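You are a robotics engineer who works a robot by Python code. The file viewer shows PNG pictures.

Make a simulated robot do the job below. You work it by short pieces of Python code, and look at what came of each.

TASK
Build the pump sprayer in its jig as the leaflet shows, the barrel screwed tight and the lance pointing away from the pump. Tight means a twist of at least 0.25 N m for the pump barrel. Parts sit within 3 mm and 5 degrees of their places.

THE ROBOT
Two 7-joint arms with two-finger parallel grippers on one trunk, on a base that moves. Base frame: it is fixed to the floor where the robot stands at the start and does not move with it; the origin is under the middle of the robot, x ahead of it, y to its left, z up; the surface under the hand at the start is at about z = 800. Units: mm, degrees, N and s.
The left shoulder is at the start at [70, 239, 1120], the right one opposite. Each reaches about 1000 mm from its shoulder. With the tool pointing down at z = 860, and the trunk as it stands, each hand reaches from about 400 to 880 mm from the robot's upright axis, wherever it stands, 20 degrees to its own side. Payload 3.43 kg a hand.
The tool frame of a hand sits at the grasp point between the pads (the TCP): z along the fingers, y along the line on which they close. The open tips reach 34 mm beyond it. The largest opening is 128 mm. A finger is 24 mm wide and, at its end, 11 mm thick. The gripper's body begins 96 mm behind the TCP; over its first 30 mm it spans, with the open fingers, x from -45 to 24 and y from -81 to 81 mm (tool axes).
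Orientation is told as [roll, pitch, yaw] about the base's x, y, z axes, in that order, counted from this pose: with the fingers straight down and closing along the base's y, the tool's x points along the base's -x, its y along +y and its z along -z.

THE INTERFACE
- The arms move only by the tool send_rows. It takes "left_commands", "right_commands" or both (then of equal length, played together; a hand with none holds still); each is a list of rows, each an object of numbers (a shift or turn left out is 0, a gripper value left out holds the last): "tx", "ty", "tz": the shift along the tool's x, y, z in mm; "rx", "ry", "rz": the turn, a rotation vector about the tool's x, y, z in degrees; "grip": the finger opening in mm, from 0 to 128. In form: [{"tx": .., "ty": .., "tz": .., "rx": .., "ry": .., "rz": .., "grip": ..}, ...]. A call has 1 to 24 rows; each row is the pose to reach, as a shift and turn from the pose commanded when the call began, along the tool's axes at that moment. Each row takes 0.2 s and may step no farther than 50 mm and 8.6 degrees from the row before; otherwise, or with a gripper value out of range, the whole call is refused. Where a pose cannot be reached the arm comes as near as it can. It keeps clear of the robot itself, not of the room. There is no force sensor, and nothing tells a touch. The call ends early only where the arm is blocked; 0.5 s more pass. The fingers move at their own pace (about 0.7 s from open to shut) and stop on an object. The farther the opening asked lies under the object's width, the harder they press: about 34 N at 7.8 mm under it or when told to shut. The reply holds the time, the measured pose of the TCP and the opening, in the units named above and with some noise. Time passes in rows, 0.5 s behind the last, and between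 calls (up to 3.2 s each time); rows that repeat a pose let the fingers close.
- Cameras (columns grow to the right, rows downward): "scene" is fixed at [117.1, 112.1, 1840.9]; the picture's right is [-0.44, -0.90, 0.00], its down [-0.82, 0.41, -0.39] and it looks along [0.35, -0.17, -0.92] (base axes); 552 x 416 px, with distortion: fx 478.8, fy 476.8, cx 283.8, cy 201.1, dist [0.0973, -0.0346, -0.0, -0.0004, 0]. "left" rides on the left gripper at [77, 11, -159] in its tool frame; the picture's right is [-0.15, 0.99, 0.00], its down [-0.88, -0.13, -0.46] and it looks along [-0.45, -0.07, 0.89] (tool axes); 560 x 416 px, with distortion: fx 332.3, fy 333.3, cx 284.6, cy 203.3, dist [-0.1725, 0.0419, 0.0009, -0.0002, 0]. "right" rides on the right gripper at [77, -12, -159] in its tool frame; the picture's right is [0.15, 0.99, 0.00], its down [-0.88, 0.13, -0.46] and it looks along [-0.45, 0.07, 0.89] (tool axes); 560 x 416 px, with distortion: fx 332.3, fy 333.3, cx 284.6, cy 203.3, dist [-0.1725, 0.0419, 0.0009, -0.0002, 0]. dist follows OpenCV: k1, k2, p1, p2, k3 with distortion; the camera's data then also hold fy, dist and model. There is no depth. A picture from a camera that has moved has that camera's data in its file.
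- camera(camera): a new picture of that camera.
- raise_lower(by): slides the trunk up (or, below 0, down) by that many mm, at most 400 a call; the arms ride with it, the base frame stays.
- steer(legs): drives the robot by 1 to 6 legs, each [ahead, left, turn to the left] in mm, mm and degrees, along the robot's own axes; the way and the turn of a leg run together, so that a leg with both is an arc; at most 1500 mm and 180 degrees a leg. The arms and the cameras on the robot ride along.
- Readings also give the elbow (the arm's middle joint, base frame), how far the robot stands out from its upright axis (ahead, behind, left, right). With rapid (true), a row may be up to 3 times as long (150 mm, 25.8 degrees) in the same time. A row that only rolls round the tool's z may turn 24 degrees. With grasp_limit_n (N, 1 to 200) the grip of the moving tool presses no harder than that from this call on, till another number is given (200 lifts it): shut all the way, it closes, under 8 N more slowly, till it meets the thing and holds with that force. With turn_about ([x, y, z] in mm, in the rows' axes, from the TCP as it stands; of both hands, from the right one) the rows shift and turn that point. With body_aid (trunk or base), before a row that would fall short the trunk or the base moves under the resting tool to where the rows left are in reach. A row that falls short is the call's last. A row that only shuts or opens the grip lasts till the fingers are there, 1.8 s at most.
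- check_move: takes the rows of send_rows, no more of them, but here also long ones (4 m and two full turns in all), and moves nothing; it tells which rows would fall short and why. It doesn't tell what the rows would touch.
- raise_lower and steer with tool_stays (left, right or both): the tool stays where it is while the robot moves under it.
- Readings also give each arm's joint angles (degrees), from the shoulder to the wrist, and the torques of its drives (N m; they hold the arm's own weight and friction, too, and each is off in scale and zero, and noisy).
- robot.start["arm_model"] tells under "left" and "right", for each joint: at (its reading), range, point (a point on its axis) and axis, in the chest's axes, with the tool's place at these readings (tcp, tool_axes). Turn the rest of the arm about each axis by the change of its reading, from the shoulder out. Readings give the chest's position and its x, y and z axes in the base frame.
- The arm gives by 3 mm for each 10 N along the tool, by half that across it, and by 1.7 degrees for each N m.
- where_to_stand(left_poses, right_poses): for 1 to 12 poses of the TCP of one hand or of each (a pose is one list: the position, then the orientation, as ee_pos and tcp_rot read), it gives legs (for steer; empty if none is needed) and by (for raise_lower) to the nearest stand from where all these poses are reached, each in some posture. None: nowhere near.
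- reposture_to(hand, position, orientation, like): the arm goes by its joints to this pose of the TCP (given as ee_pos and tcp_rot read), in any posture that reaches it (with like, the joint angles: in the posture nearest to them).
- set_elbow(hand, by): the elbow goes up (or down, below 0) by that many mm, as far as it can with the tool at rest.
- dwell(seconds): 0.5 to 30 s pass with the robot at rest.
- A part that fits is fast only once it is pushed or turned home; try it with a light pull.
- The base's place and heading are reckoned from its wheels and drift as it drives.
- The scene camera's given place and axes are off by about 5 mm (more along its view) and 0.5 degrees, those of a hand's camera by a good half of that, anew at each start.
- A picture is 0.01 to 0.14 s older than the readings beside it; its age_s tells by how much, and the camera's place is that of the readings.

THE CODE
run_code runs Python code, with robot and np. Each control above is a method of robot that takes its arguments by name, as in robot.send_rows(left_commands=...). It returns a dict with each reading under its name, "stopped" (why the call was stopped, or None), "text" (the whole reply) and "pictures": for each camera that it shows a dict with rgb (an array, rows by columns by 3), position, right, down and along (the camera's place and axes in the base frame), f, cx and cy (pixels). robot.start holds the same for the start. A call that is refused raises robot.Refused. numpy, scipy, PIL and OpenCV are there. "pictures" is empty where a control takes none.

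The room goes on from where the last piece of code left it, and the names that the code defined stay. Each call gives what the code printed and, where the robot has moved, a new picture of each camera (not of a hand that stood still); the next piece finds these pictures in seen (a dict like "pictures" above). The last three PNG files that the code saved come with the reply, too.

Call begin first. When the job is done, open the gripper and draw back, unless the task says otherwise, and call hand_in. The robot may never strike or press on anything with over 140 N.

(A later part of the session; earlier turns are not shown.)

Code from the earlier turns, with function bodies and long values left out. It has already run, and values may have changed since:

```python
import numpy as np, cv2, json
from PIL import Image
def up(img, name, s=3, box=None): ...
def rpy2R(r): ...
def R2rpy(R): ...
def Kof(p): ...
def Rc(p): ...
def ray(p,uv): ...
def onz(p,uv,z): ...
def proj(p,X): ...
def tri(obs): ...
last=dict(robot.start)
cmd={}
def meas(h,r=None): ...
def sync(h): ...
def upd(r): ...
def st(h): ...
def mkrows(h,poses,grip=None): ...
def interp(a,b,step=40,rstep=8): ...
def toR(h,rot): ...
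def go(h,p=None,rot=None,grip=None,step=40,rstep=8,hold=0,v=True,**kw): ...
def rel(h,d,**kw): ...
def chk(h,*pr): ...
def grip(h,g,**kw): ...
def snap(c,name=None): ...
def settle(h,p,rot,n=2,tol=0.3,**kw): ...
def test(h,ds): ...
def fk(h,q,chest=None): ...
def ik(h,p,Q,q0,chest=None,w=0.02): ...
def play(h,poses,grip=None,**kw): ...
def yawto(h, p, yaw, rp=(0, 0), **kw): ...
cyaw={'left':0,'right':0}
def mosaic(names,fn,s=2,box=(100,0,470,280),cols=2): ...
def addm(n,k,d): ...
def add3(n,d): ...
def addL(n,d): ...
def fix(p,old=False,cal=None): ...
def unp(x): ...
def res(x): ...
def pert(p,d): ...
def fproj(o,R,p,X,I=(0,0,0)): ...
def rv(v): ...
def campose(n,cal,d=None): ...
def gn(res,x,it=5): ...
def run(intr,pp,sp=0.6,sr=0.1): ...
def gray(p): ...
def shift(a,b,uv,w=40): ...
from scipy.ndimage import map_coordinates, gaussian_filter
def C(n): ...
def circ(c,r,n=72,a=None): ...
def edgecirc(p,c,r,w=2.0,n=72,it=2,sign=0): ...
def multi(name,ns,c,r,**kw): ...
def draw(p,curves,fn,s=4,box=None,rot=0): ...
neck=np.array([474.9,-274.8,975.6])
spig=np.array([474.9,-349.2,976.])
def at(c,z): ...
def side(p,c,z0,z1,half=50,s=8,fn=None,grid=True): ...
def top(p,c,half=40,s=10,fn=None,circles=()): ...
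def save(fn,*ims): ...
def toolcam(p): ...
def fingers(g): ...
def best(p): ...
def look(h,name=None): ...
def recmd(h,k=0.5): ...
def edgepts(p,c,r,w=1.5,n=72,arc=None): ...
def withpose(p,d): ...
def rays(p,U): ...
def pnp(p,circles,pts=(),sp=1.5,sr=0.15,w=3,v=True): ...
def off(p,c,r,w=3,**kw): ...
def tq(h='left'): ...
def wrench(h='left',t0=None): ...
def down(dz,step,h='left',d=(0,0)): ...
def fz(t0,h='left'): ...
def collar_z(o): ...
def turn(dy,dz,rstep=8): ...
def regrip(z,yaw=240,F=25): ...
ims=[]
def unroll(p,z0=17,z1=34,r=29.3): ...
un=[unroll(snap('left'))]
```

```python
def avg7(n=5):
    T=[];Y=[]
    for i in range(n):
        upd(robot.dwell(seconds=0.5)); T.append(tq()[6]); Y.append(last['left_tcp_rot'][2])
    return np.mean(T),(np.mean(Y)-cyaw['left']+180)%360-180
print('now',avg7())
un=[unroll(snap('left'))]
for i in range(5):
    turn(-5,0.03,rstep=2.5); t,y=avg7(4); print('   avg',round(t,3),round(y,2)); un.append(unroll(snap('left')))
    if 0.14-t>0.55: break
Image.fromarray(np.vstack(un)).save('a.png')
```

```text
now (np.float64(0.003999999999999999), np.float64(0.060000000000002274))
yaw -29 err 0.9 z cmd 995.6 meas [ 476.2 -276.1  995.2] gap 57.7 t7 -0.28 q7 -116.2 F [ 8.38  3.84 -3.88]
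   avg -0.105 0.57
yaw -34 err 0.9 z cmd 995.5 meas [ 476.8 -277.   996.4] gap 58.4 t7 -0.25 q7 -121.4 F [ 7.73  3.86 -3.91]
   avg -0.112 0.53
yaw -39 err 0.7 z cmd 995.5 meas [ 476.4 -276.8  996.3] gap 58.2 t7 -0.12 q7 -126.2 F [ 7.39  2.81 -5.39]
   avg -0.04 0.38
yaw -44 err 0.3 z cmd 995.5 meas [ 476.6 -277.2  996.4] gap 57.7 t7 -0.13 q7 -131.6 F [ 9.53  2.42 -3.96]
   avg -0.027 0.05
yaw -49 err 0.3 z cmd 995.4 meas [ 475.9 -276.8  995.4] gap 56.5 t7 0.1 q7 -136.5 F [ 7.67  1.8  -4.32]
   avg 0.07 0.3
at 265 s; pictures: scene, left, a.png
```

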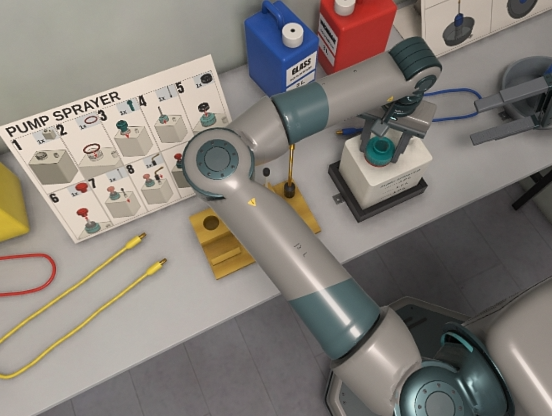

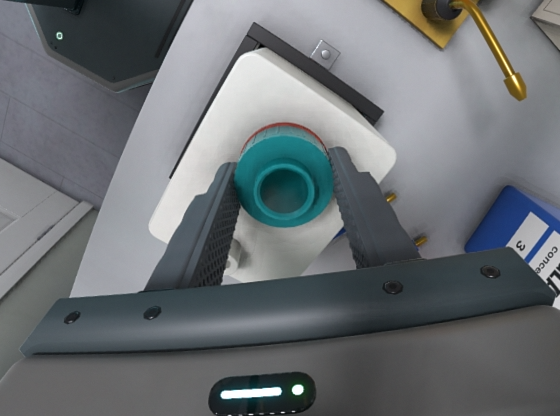

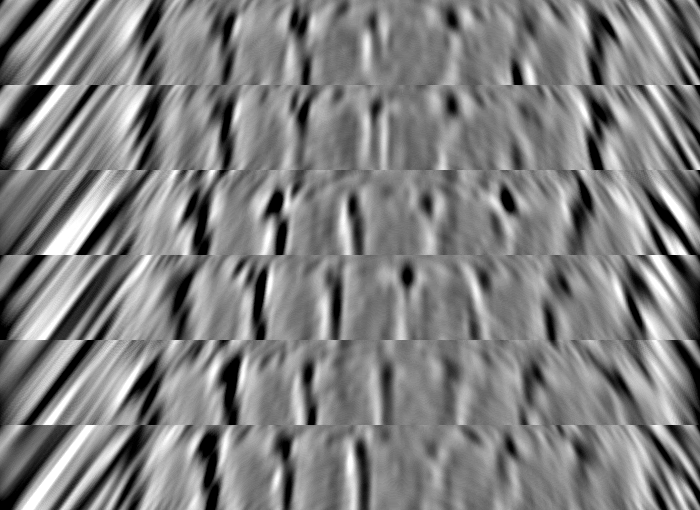

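```python
regrip(997.5,yaw=60,F=22); t0=tq(); b,yb=avg7(6); print('base',b,yb)
un=[unroll(snap('left'))]
for i in range(8):
    ye=turn(-3,0,rstep=1.5); un.append(unroll(snap('left')))
    if b-tq()[6]>0.58: break
print(avg7(3)); un.append(unroll(snap('left')))
Image.fromarray(np.vstack(un)).save('a.png')
```

```text
left [475.0, -276.2, 997.3] [0.3, 0.2, -49.2] gap 72.5 q [101.8, 19.6, -86.0, 111.8, -77.0, 93.5, -136.8] t 267.6 
left [475.6, -276.7, 996.5] [-0.2, -0.2, 60.0] gap 72.5 q [110.1, 19.6, -95.9, 111.9, -72.5, 84.0, -30.1] t 269.3 
target-TCP [  0.04   1.03 -14.5 ] D 58.30 q 0.97 TCP [ 475.18 -276.23  997.02]
left [475.8, -274.8, 995.4] [-0.1, -0.2, 60.0] gap 72.5 q [110.0, 19.6, -95.9, 111.8, -72.5, 84.1, -30.2] t 269.9 
free tq [20.65  0.05  5.47 -3.37  0.26 -0.19  0.12]
left [475.7, -274.7, 995.6] [0.0, -0.1, 59.8] gap 57.6 q [110.0, 19.6, -95.9, 111.7, -72.3, 84.2, -30.3] t 270.8 
base 0.17 0.0
yaw 57 err 1.4 z cmd 997.5 meas [ 475.8 -274.9  995.6] gap 57.6 t7 -0.38 q7 -31.9 F [ 0.76  2.62 -0.99]
yaw 54 err 1.2 z cmd 997.5 meas [ 475.5 -275.1  995.6] gap 57.7 t7 -0.33 q7 -35.0 F [ 2.39  0.39 -0.73]
yaw 51 err 1.2 z cmd 997.5 meas [ 476.  -274.7  995.5] gap 57.9 t7 -0.35 q7 -38.1 F [ 1.43  1.91 -1.65]
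yaw 48 err 1.2 z cmd 997.5 meas [ 475.5 -275.2  995.5] gap 57.9 t7 -0.25 q7 -40.8 F [ 0.92  2.61 -0.83]
yaw 45 err 0.7 z cmd 997.5 meas [ 475.8 -276.5  996.7] gap 57.7 t7 -0.21 q7 -44.2 F [ 0.77  2.33 -2.24]
yaw 42 err 0.6 z cmd 997.5 meas [ 476.5 -274.5  997. ] gap 57.4 t7 -0.04 q7 -47.3 F [ 3.48 -0.39 -3.02]
yaw 39 err 0.5 z cmd 997.5 meas [ 475.  -276.6  996.5] gap 57.5 t7 -0.13 q7 -50.2 F [ 1.05  2.35 -1.87]
yaw 36 err 0.4 z cmd 997.5 meas [ 474.8 -276.8  996.9] gap 56.7 t7 -0.13 q7 -53.3 F [ 2.07  0.07 -1.88]
(np.float64(0.05666666666666667), np.float64(0.4000000000000057))
at 283 s; pictures: scene, left, a.png
```

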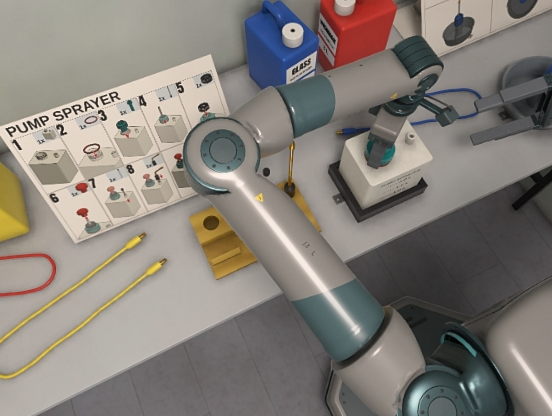

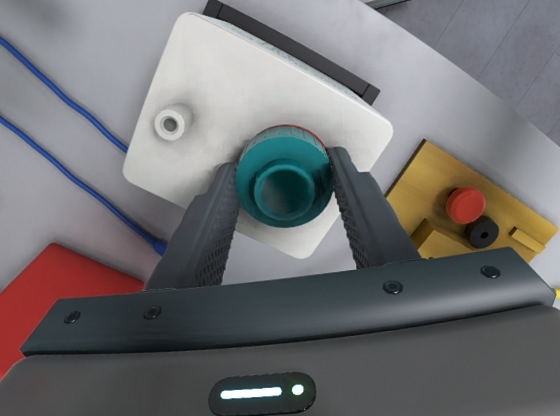

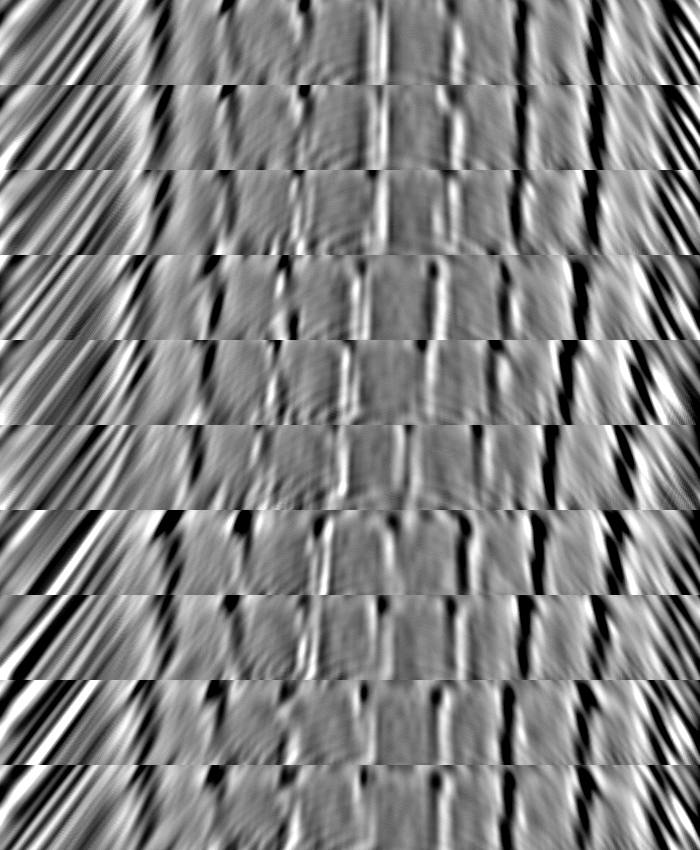

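```python
grip('left',74)
yawto('left',[475.5,-290,1060],36,step=20) if False else None
rel('left',[0,0,60],step=20); recmd('left')
btop=at(neck,993.5)
for yw,pos in ((36,[480,-300,1058]),(155,[470,-305,1058])):
    yawto('left',pos,yw,rstep=15); p=look('left')
    print(edgecirc(p,btop,13.5,w=2.5,it=3),edgecirc(p,at(neck,981.5),29.25,w=2.5,it=3),edgecirc(p,spig,9,w=2.5,it=3),edgecirc(p,spig,4,w=2,it=3))
o=look('right','O7'); save('a.png',side(o,neck,935,1010,50,9),top(p,btop,35,10,None,(13.5,16.5)))
```

```text
left [475.1, -276.3, 996.6] [-0.2, -0.3, 35.9] gap 73.8 q [108.1, 19.8, -93.5, 111.8, -73.7, 86.3, -53.7] t 284.2 
left [476.5, -276.1, 1056.8] [-0.2, -0.3, 35.9] gap 73.8 q [112.8, 19.8, -90.3, 108.5, -67.8, 90.2, -56.0] t 285.3 
left [479.7, -298.3, 1058.9] [0.0, 0.0, 35.8] gap 73.8 q [112.4, 16.6, -90.1, 105.4, -67.7, 90.3, -55.9] t 286.1 
(array([ 474.75, -274.53,  993.5 ]), np.float64(13.410329535743553), 0.9375) (array([ 475.3 , -274.23,  981.5 ]), np.float64(29.191546553707944), 0.8208955223880597) (array([ 474.81, -348.86,  976.  ]), np.float64(8.95013668009977), 0.9722222222222222) (array([ 474.63, -348.82,  976.  ]), np.float64(3.857958692436511), 0.9857142857142858)
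left [470.6, -305.0, 1057.1] [0.2, -0.3, 155.0] gap 73.8 q [126.9, 13.8, -107.8, 106.3, -56.5, 74.5, 56.6] t 288.4 
(array([ 475.12, -275.37,  993.5 ]), np.float64(15.065824908148072), 1.0) (array([ 474.85, -275.15,  981.5 ]), np.float64(29.224114575030995), 0.7) (array([ 474.22, -349.86,  976.  ]), np.float64(8.887386683805273), 0.8955223880597015) (array([ 474.55, -349.75,  976.  ]), np.float64(3.8118773829019963), 1.0)
at 288 s; pictures: scene, left, a.png
```

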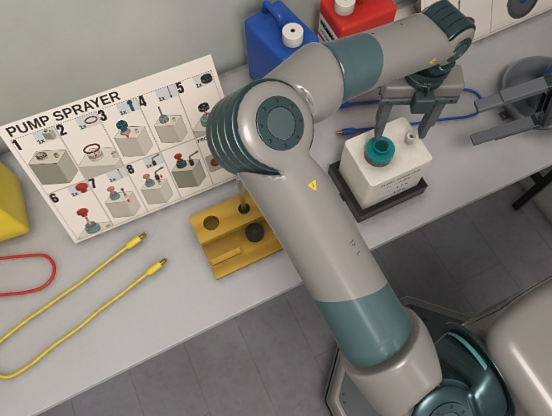

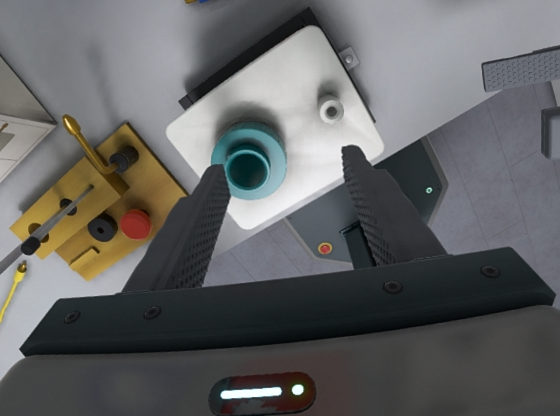

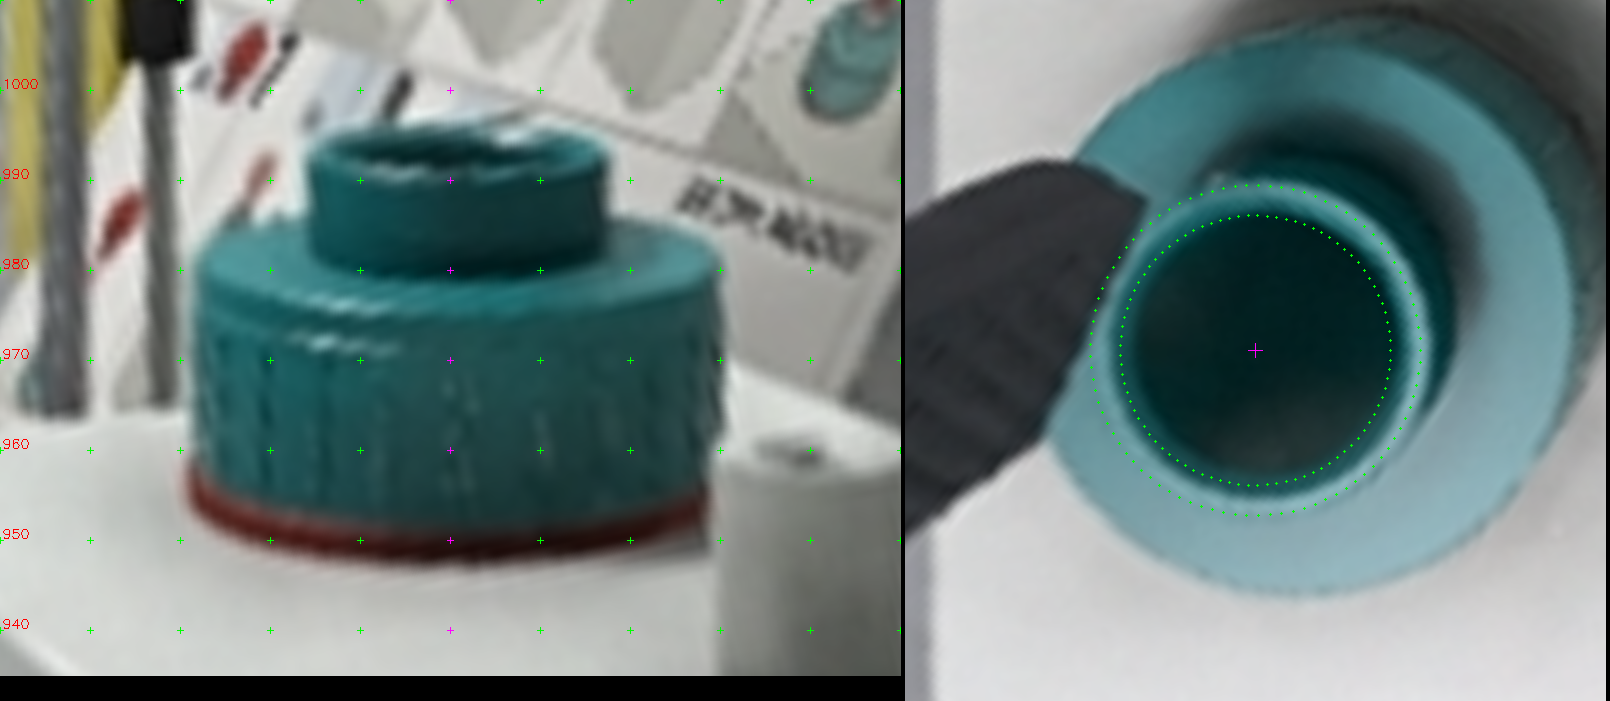

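```python
rod=np.array([534.6,16.4,994.])
recmd('left'); yawto('left',[475,-270,1085],155,grip=30)
yawto('left',[534.6,15.5,1085],155); recmd('left')
yawto('left',[534.6,15.5,1040],155,step=20)
p=look('left','rod1'); d=off(p,rod,4.5,w=2.5); d2=off(p,at(rod,838),13.5,w=2.5)
save('a.png',top(p,rod,15,25,None,(4,5)),draw(p,[circ(rod,5),circ(at(rod,838),13.5)],None,6,(230,80,340,200)))
```

```text
left [474.5, -270.3, 1084.6] [-0.2, 0.3, 155.1] gap 48.7 q [129.6, 18.2, -107.6, 107.0, -55.0, 77.2, 53.3] t 289.3 
left [536.8, 15.8, 1082.8] [-0.2, 0.2, 155.1] gap 30.4 q [129.9, 49.0, -115.1, 104.0, -64.5, 90.1, 23.9] t 291.6 
left [534.9, 15.8, 1040.4] [0.2, -0.1, 155.0] gap 30.4 q [126.8, 50.0, -116.9, 107.1, -67.5, 86.0, 25.3] t 293.0 
target-TCP [ -0.78  -0.48 -46.52] D 6.85 q 1.00 TCP [ 535.27   15.98 1040.52]
target-TCP [  -0.63    0.16 -202.52] D 27.12 q 0.94 TCP [ 535.27   15.98 1040.52]
at 293 s; pictures: scene, left, a.png
```

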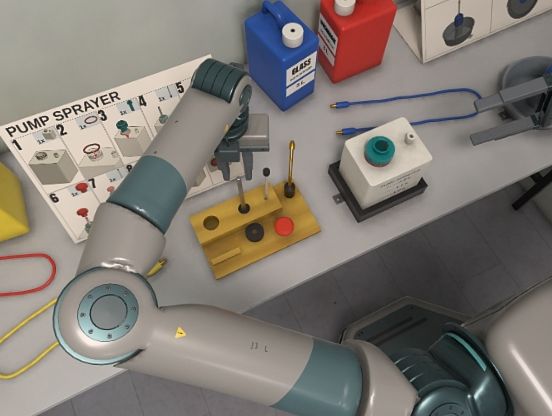

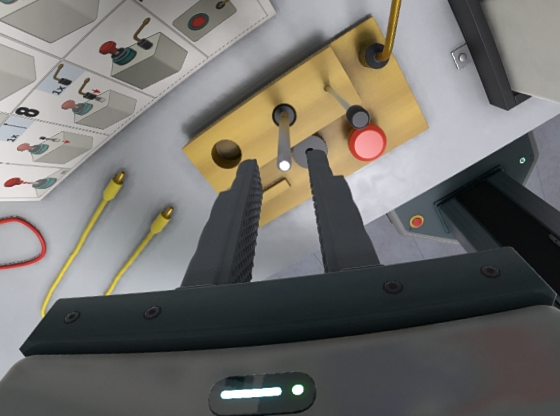

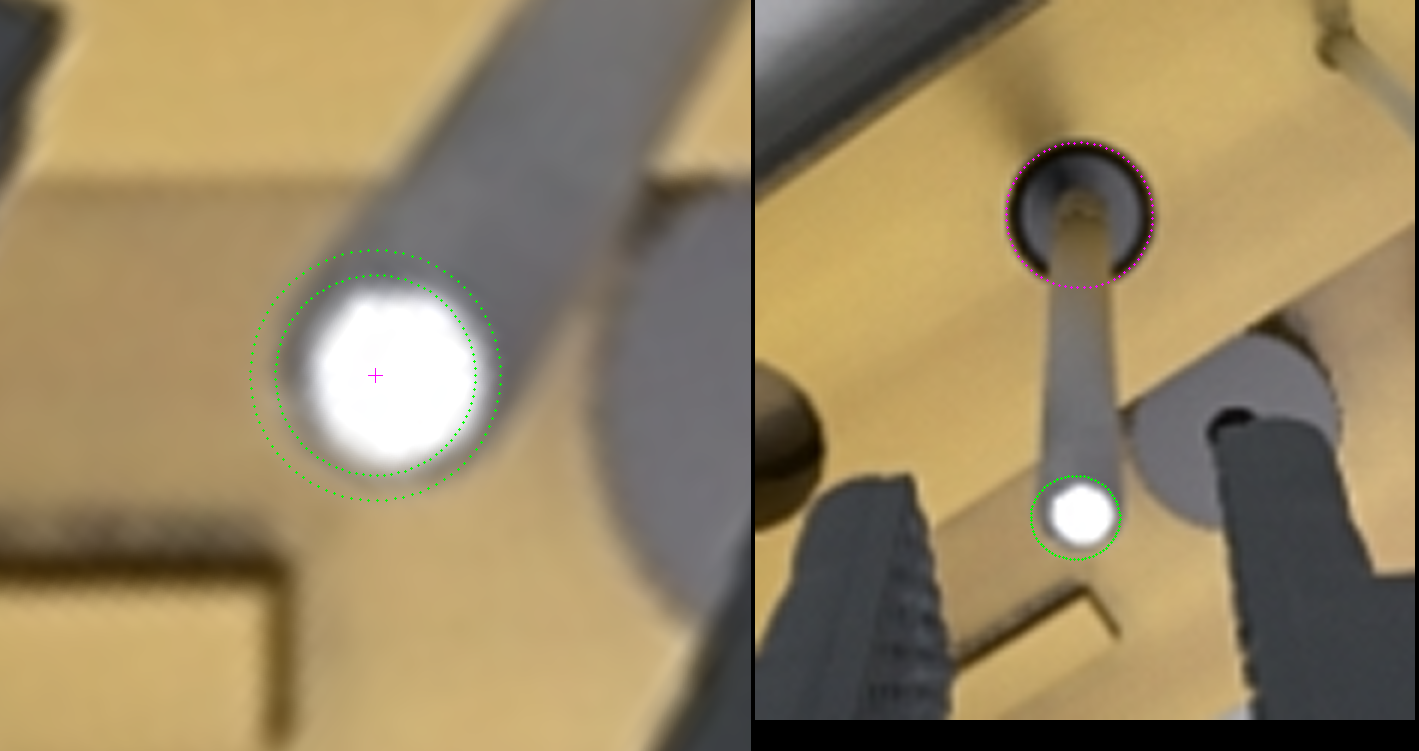

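```python
rel('left',[-0.6,-0.3,-34],step=12)
p=look('left'); d=off(p,rod+[0,-1,0],3.4,w=1.5); d2=off(p,at(rod,838),13.5,w=2.5)
if np.linalg.norm(d[:2])>1.0: rel('left',[d[0]*.8,d[1]*.8,0])
grip('left',0,grasp_limit_n=22)
p0=look('left','rod2')
rel('left',[0,0,48],step=6)
p=look('left','rod3')
cur=[circ([0,0,12],4.5),circ([0,0,198],12.5),circ([0,0,180],12.5)]
save('a.png',draw(toolcam(p0),cur,None,6,(230,70,340,220)),draw(toolcam(p),cur,None,6,(230,70,340,220)))
```

```text
left [533.7, 14.6, 1006.2] [0.2, -0.2, 155.0] gap 30.4 q [123.9, 50.8, -117.6, 109.2, -70.4, 83.2, 26.6] t 294.2 
target-TCP [  0.87  -0.44 -13.13] D 6.88 q 1.00 TCP [ 533.08   15.08 1007.13]
target-TCP [   1.22    0.12 -169.13] D 27.19 q 1.00 TCP [ 533.08   15.08 1007.13]
left [533.9, 14.2, 1006.6] [0.1, -0.3, 155.0] gap 8.6 q [123.9, 50.6, -117.6, 109.1, -70.3, 83.4, 26.6] t 296.0 
left [533.5, 15.3, 1055.3] [0.1, -0.3, 154.9] gap 8.6 q [128.1, 49.8, -116.3, 106.3, -66.1, 87.7, 24.8] t 298.3
at 298 s; pictures: scene, left, a.png
```

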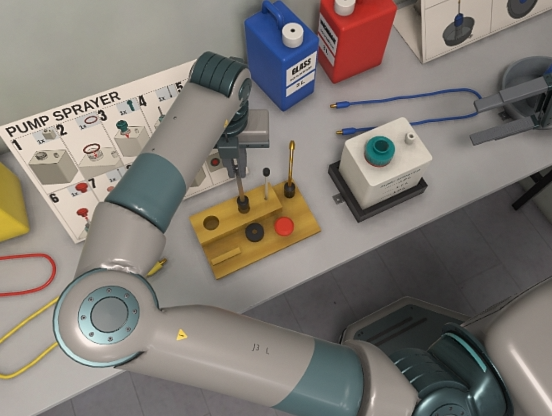

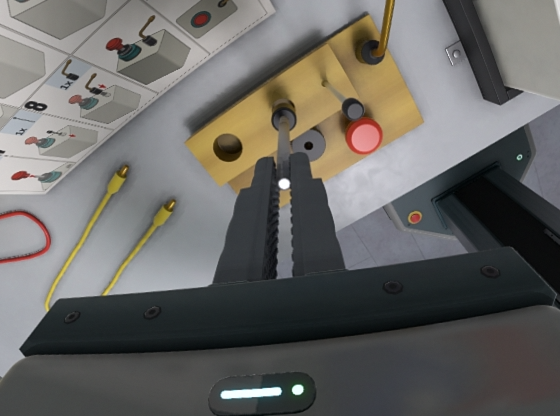

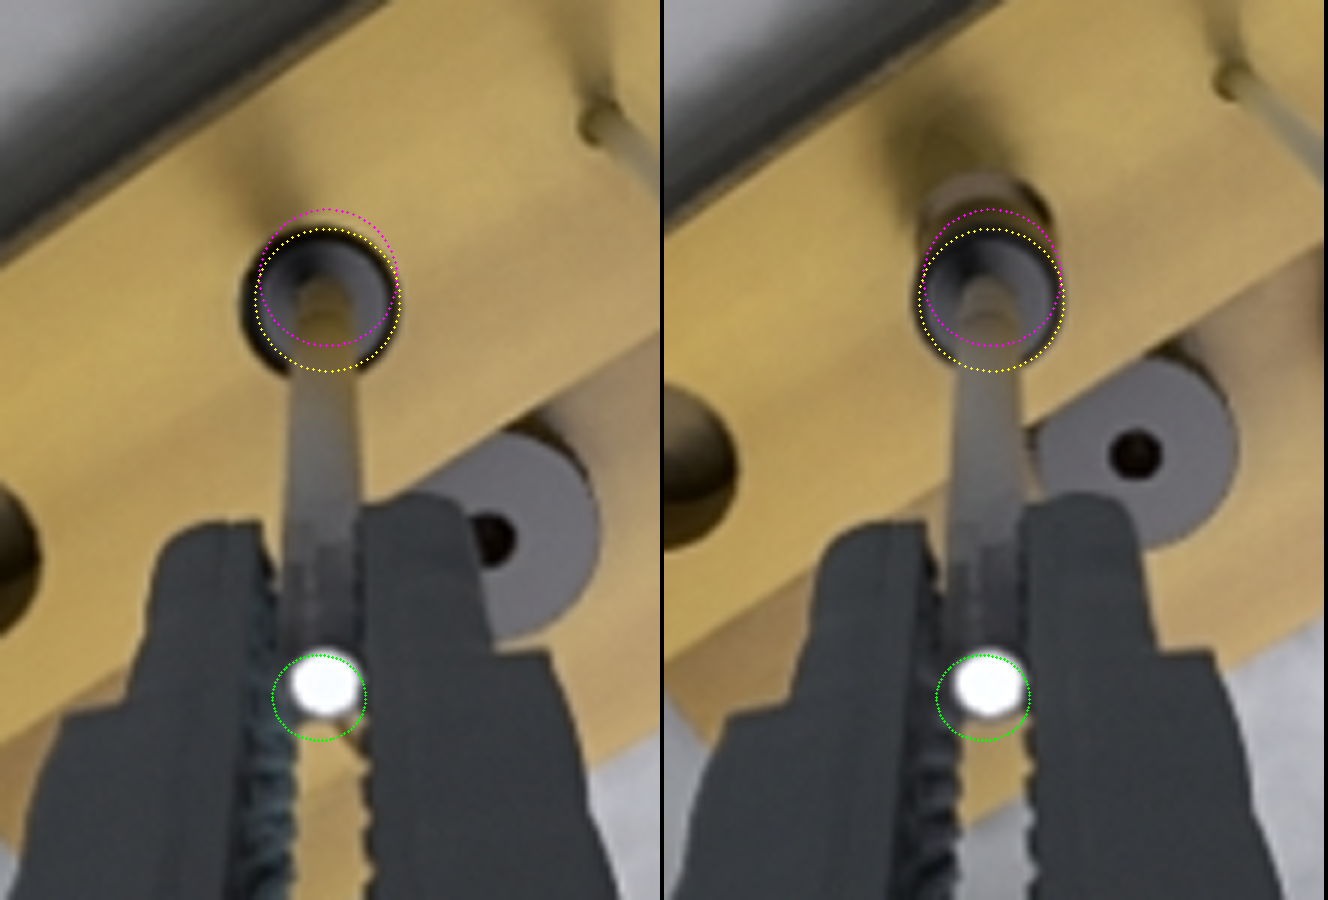

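```python
recmd('left')
chk('left',([490,25,1230],[0,0,155]),([475,-275,1230],[0,0,155]))
yawto('left',[520,25,1130],155); yawto('left',[480,25,1228],155); recmd('left')
yawto('left',[475.2,-275,1228],155); recmd('left')
yawto('left',[475.2,-275,1205],155,step=12)
p=look('left','rod4'); o=look('right','O8'); print(tq())
save('a.png',side(o,neck,960,1190,35,5),side(o,neck,980,1040,30,12),draw(toolcam(p),cur,None,8,(255,85,315,165)))
```

```text
every row is in reach
left [519.0, 25.7, 1130.1] [0.2, 0.1, 154.9] gap 8.6 q [134.4, 50.0, -114.1, 102.9, -61.0, 95.0, 22.7] t 299.2 
left [479.6, 27.2, 1228.0] [0.2, 0.1, 154.9] gap 8.6 q [142.7, 48.5, -110.5, 98.1, -53.7, 105.3, 22.8] t 300.5 
left [474.5, -277.0, 1228.7] [0.0, -0.1, 155.0] gap 8.6 q [139.3, 15.4, -104.4, 90.6, -43.1, 91.5, 44.1] t 302.8 
left [475.4, -276.9, 1206.3] [-0.2, 0.2, 155.0] gap 8.6 q [138.7, 16.0, -105.9, 93.9, -44.1, 88.1, 44.9] t 304.2 
[18.15  0.97  4.03 -7.12  0.17  0.04  0.09]
at 304 s; pictures: scene, left, a.png
```

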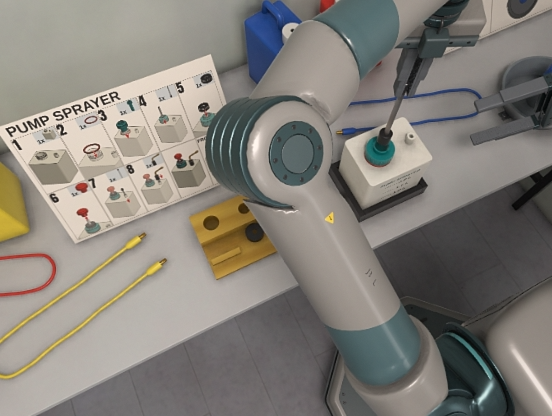

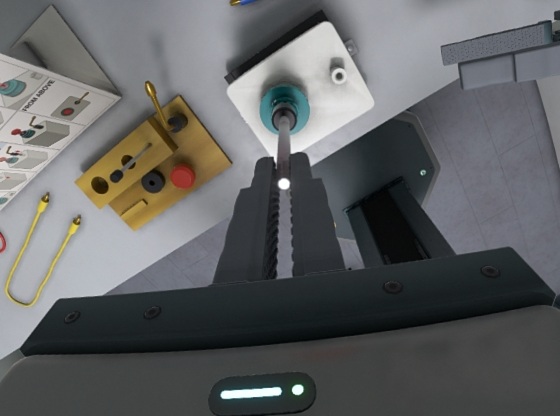

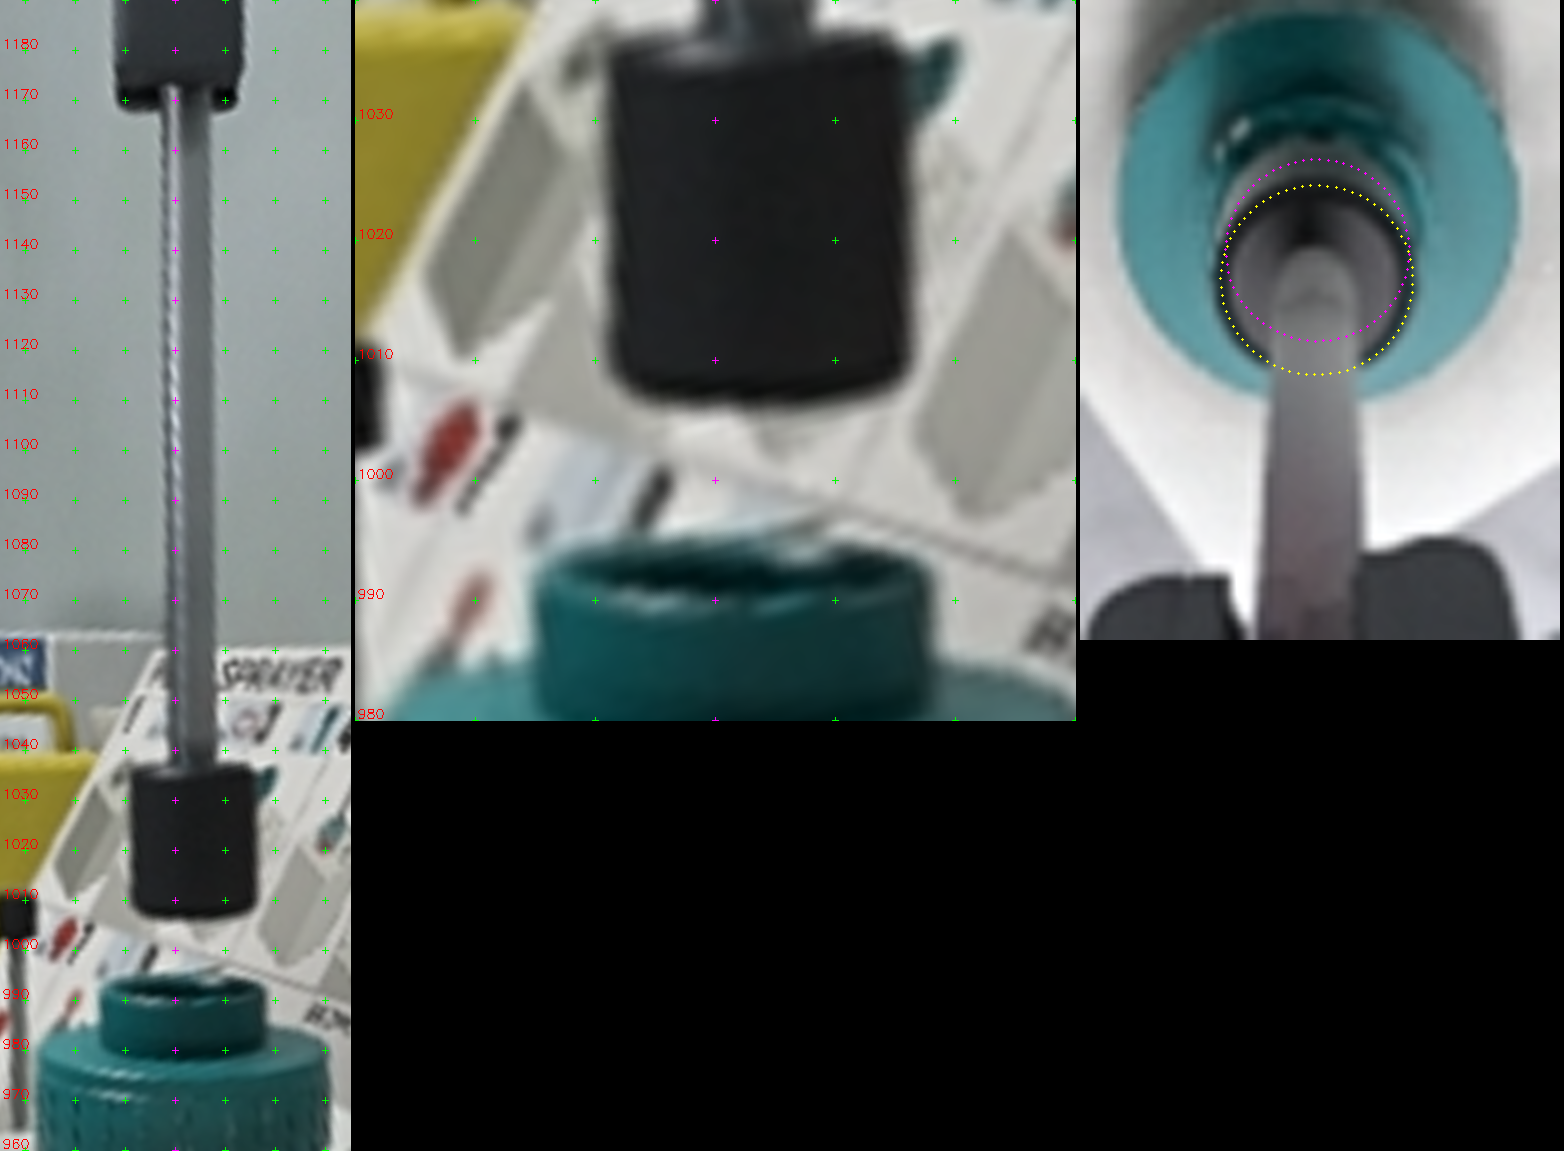

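```python
down(10,5,d=(-2.1,0.5))
p=look('left'); o=look('right'); t0=tq()
save('a.png',side(o,neck,975,1035,30,12),draw(toolcam(p),cur,None,9,(255,85,315,165)))
```

```text
cmd [ 473.1 -274.5 1195. ] meas-cmd [-1.2  0.5  1.9] rot [-0.2, 0.2, 155.0] gap 8.6 tq [17.6  -0.52  3.48 -6.42  0.15 -0.09  0.2 ]
at 305 s; pictures: scene, left, a.png
```

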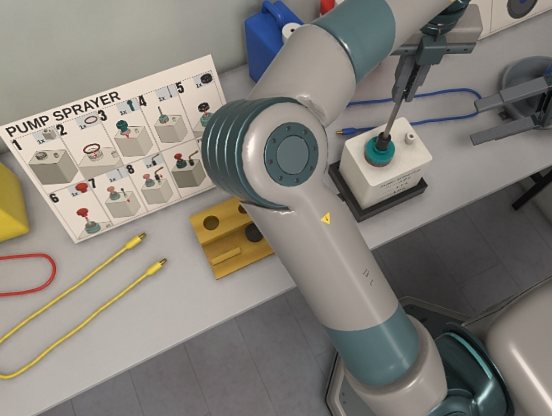

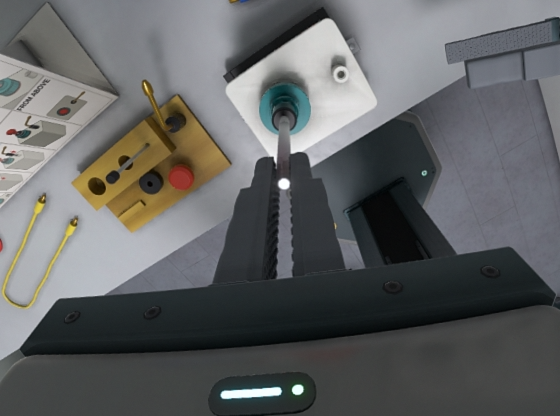

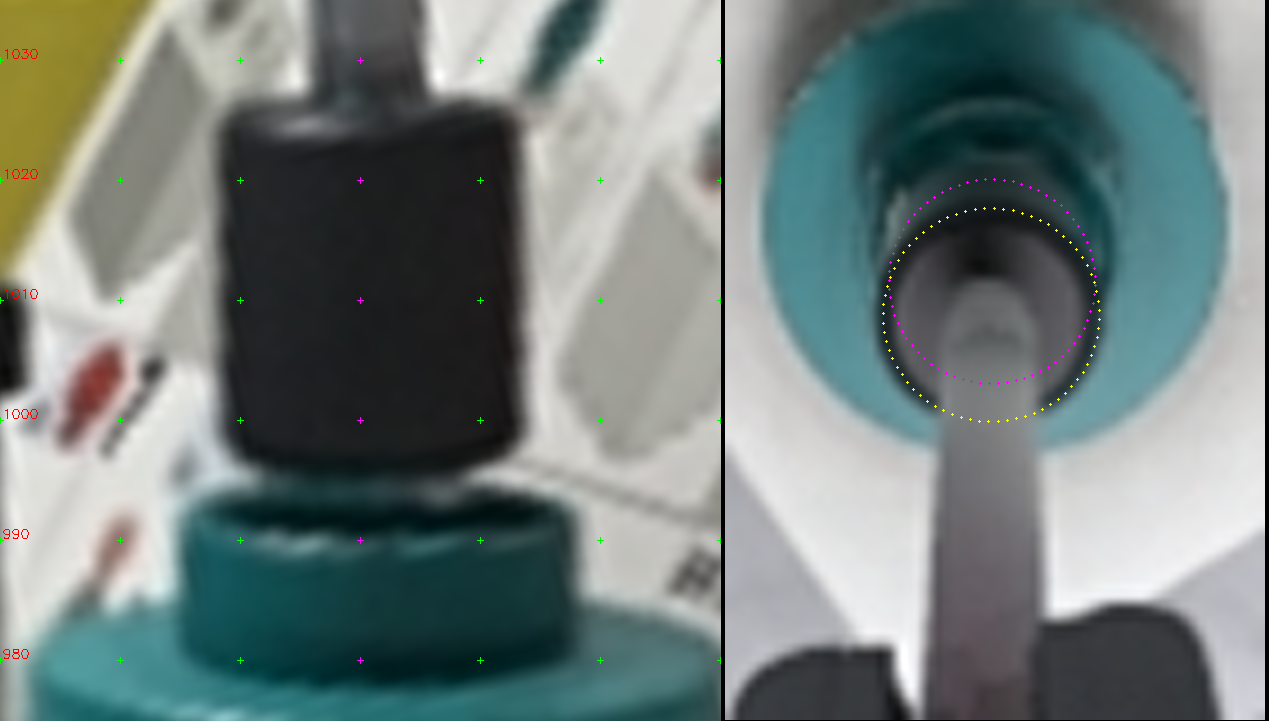

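```python
down(8,2.5,d=(0.1,-0.7)); print(fz(t0))
if fz(t0)[2]<5:
    down(14,3.5); print(fz(t0))
p=look('left'); o=look('right')
save('a.png',side(o,neck,975,1035,30,12),draw(toolcam(p),cur,None,6,(230,70,340,220)))
```

```text
cmd [ 473.2 -275.2 1187. ] meas-cmd [ 0.3 -0.8 -0.3] rot [-0.2, 0.1, 155.0] gap 8.6 tq [17.77  0.    4.38 -7.02  0.14 -0.14  0.09]
[-0.44  0.4  -1.57]
cmd [ 473.2 -275.2 1173. ] meas-cmd [ 0.3  0.1 -0.6] rot [-0.2, 0.1, 155.0] gap 8.6 tq [18.41 -0.13  4.37 -6.53  0.22 -0.1   0.15]
[ 0.92 -0.06 -2.1 ]
at 308 s; pictures: scene, left, a.png
```

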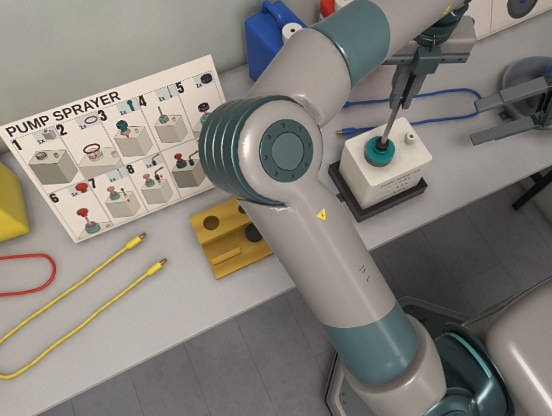

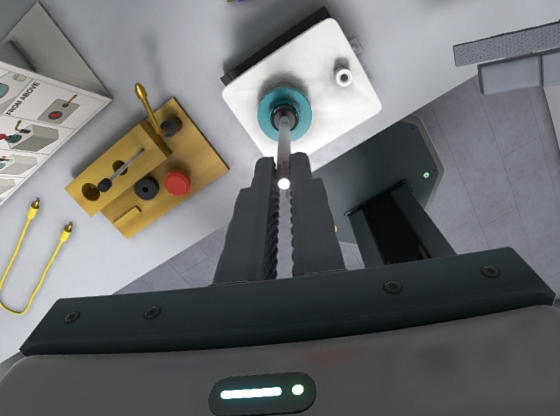

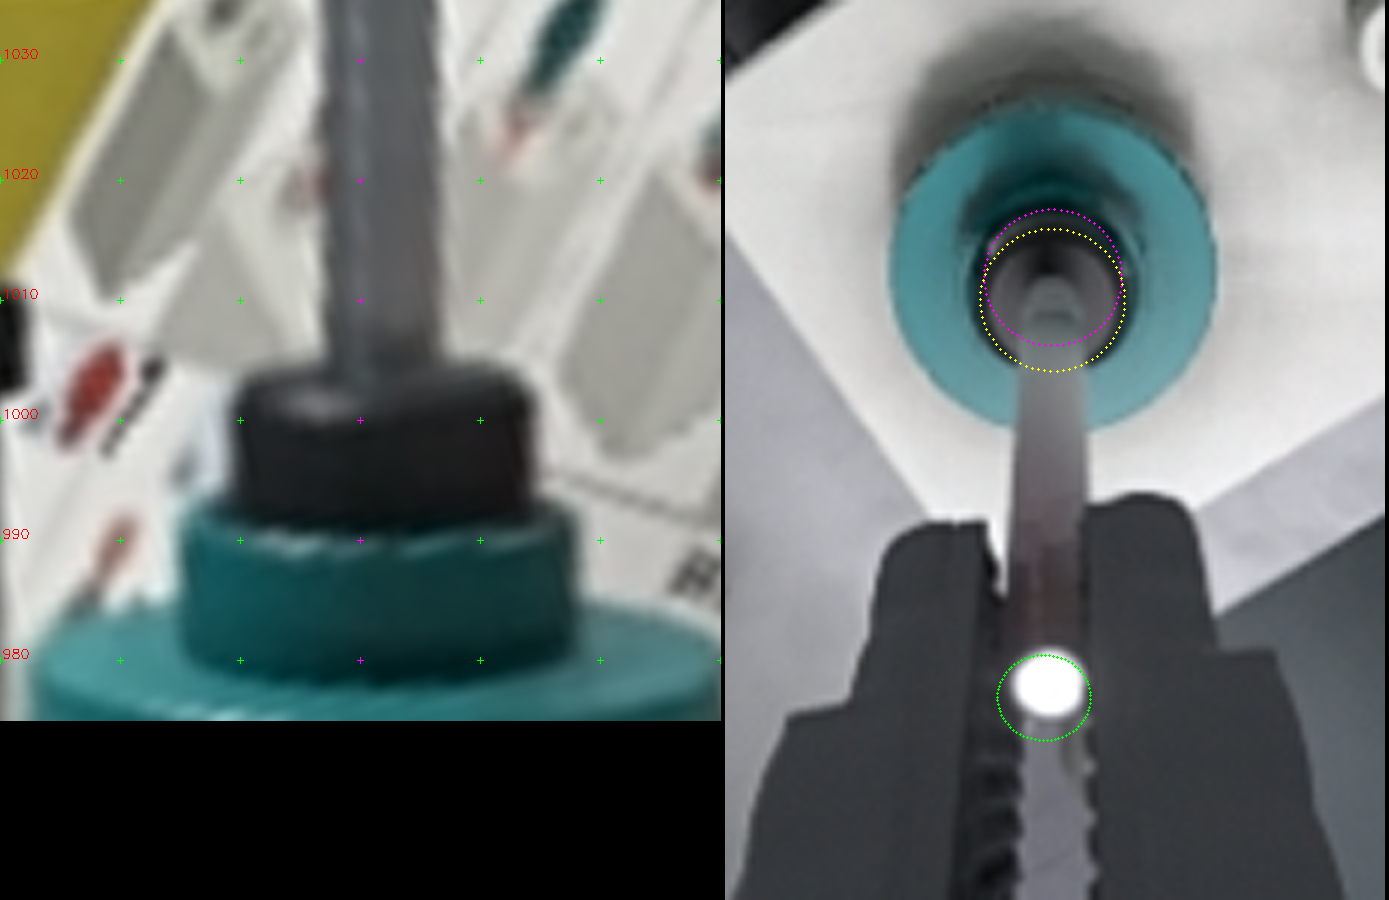

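```python
for dz in (40,40,33):
    t0=tq(); down(dz,7,d=(0.25,0)); print('   F',fz(t0))
    if fz(t0)[2]>6: break
t0=tq()
for i in range(12):
    down(3,3); f=fz(t0); print('   F',f)
    if f[2]>6 or cmd['left'][0][2]<1032: break
p=look('left'); o=look('right')
save('a.png',side(o,neck,975,1045,30,10),draw(toolcam(p),cur,None,5,(210,90,360,240)))
```

```text
cmd [ 473.45 -275.2  1133.  ] meas-cmd [-0.85  0.7   0.1 ] rot [-0.2, 0.1, 155.0] gap 8.6 tq [18.49  0.02  4.19 -6.9   0.27 -0.09  0.18]
   F [-0.68 -0.14 -0.2 ]
cmd [ 473.7 -275.2 1093. ] meas-cmd [-0.7  0.9  0.1] rot [-0.2, 0.1, 155.0] gap 8.6 tq [18.55  1.27  4.33 -5.96  0.1  -0.06  0.19]
   F [ 1.37 -2.34 -0.88]
cmd [ 473.95 -275.2  1060.  ] meas-cmd [-0.15  1.   -0.3 ] rot [-0.1, 0.1, 155.0] gap 8.6 tq [19.28  0.41  3.86 -5.87  0.4   0.02  0.05]
   F [ 0.72  0.13 -0.28]
cmd [ 473.95 -275.2  1057.  ] meas-cmd [-0.15 -0.1   0.4 ] rot [-0.2, 0.1, 155.0] gap 8.6 tq [18.72 -0.28  4.23 -5.44  0.12 -0.11  0.16]
   F [0.49 1.41 1.15]
cmd [ 473.95 -275.2  1054.  ] meas-cmd [ 0.85  1.3  -1.7 ] rot [-0.1, 0.1, 155.0] gap 8.6 tq [18.56 -0.01  4.04 -6.43  0.1  -0.11  0.13]
   F [-1.53  1.71  1.44]
cmd [ 473.95 -275.2  1051.  ] meas-cmd [-0.55  1.   -1.4 ] rot [-0.2, 0.2, 155.0] gap 8.6 tq [18.7  -0.1   4.76 -5.19  0.18 -0.16  0.23]
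   F [1.3  1.54 0.57]
cmd [ 473.95 -275.2  1048.  ] meas-cmd [-0.15  0.5   0.9 ] rot [-0.1, 0.2, 155.0] gap 8.6 tq [18.82  0.93  3.97 -5.64  0.12  0.04  0.24]
   F [-0.12 -0.5   0.35]
cmd [ 473.95 -275.2  1045.  ] meas-cmd [-0.15  1.8  -0.3 ] rot [-0.2, 0.1, 155.0] gap 8.6 tq [19.37 -0.08  4.66 -5.21  0.14 -0.13  0.18]
   F [ 1.46  1.05 -0.43]
cmd [ 473.95 -275.2  1042.  ] meas-cmd [0.05 0.1  1.6 ] rot [-0.1, 0.2, 155.0] gap 8.6 tq [18.56  0.61  4.01 -5.31  0.23  0.02  0.21]
   F [ 0.56 -0.14  0.88]
cmd [ 473.95 -275.2  1039.  ] meas-cmd [-1.05  0.5   2.9 ] rot [-0.2, 0.2, 155.0] gap 8.6 tq [16.74 -0.93  2.98 -4.66  0.15 -0.17  0.15]
   F [0.35 1.61 5.81]
cmd [ 473.95 -275.2  1036.  ] meas-cmd [-1.25  0.6   5.8 ] rot [-0.2, 0.3, 155.0] gap 8.6 tq [14.42 -0.82  1.97 -2.17  0.22 -0.27  0.1 ]
   F [ 3.11 -0.02 10.11]
at 317 s; pictures: scene, left, a.png
```

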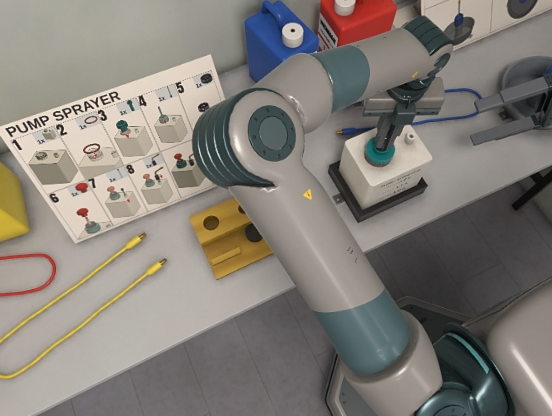

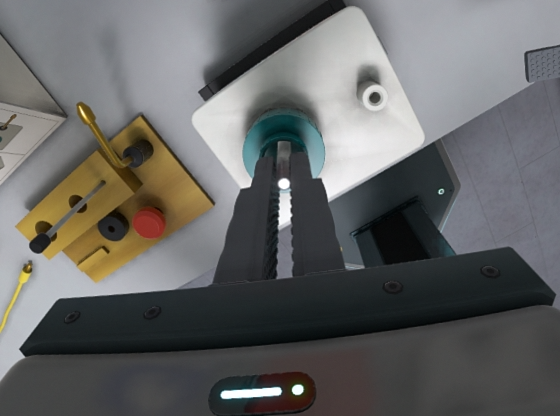

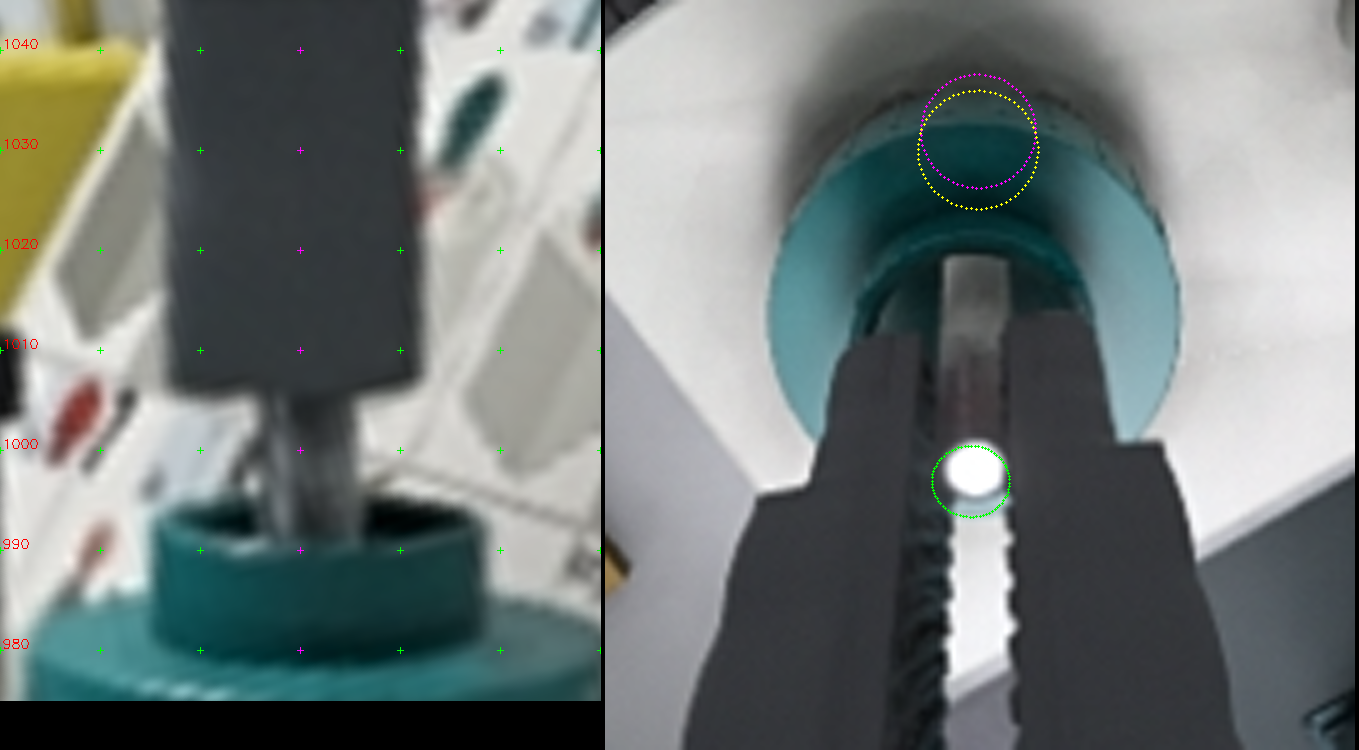

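```python
rel('left',[0.4,0,5],v=False)
grip('left',30)
rel('left',[0,0,40],step=15)
p=look('left','rod5'); o=look('right','O9')
rtop=at(neck,1030)
print(edgecirc(p,rtop,3.4,w=2,it=3),edgecirc(p,btop,15,w=2,it=3),edgecirc(p,at(neck,981.5),29.25,w=2.5,it=3))
save('a.png',side(o,neck,975,1045,30,10),draw(p,[circ(rtop,4.5),circ(btop,16.5)],None,6,(220,90,350,210)))
```

```text
left [474.5, -274.6, 1040.8] [-0.2, 0.1, 155.0] gap 29.7 q [129.3, 16.3, -113.4, 109.8, -56.4, 70.0, 54.0] t 318.2 
left [474.9, -273.8, 1080.1] [-0.2, 0.1, 155.0] gap 29.7 q [131.5, 16.8, -111.0, 107.0, -53.2, 74.3, 51.9] t 319.3 
(array([ 475.47, -275.16, 1030.  ]), np.float64(3.3664151851226842), 1.0) (array([ 475.38, -275.23,  993.5 ]), np.float64(15.009504256508878), 0.9516129032258065) (array([ 475.  , -275.01,  981.5 ]), np.float64(29.272175187035167), 0.8833333333333333)
at 319 s; pictures: scene, left, a.png
```

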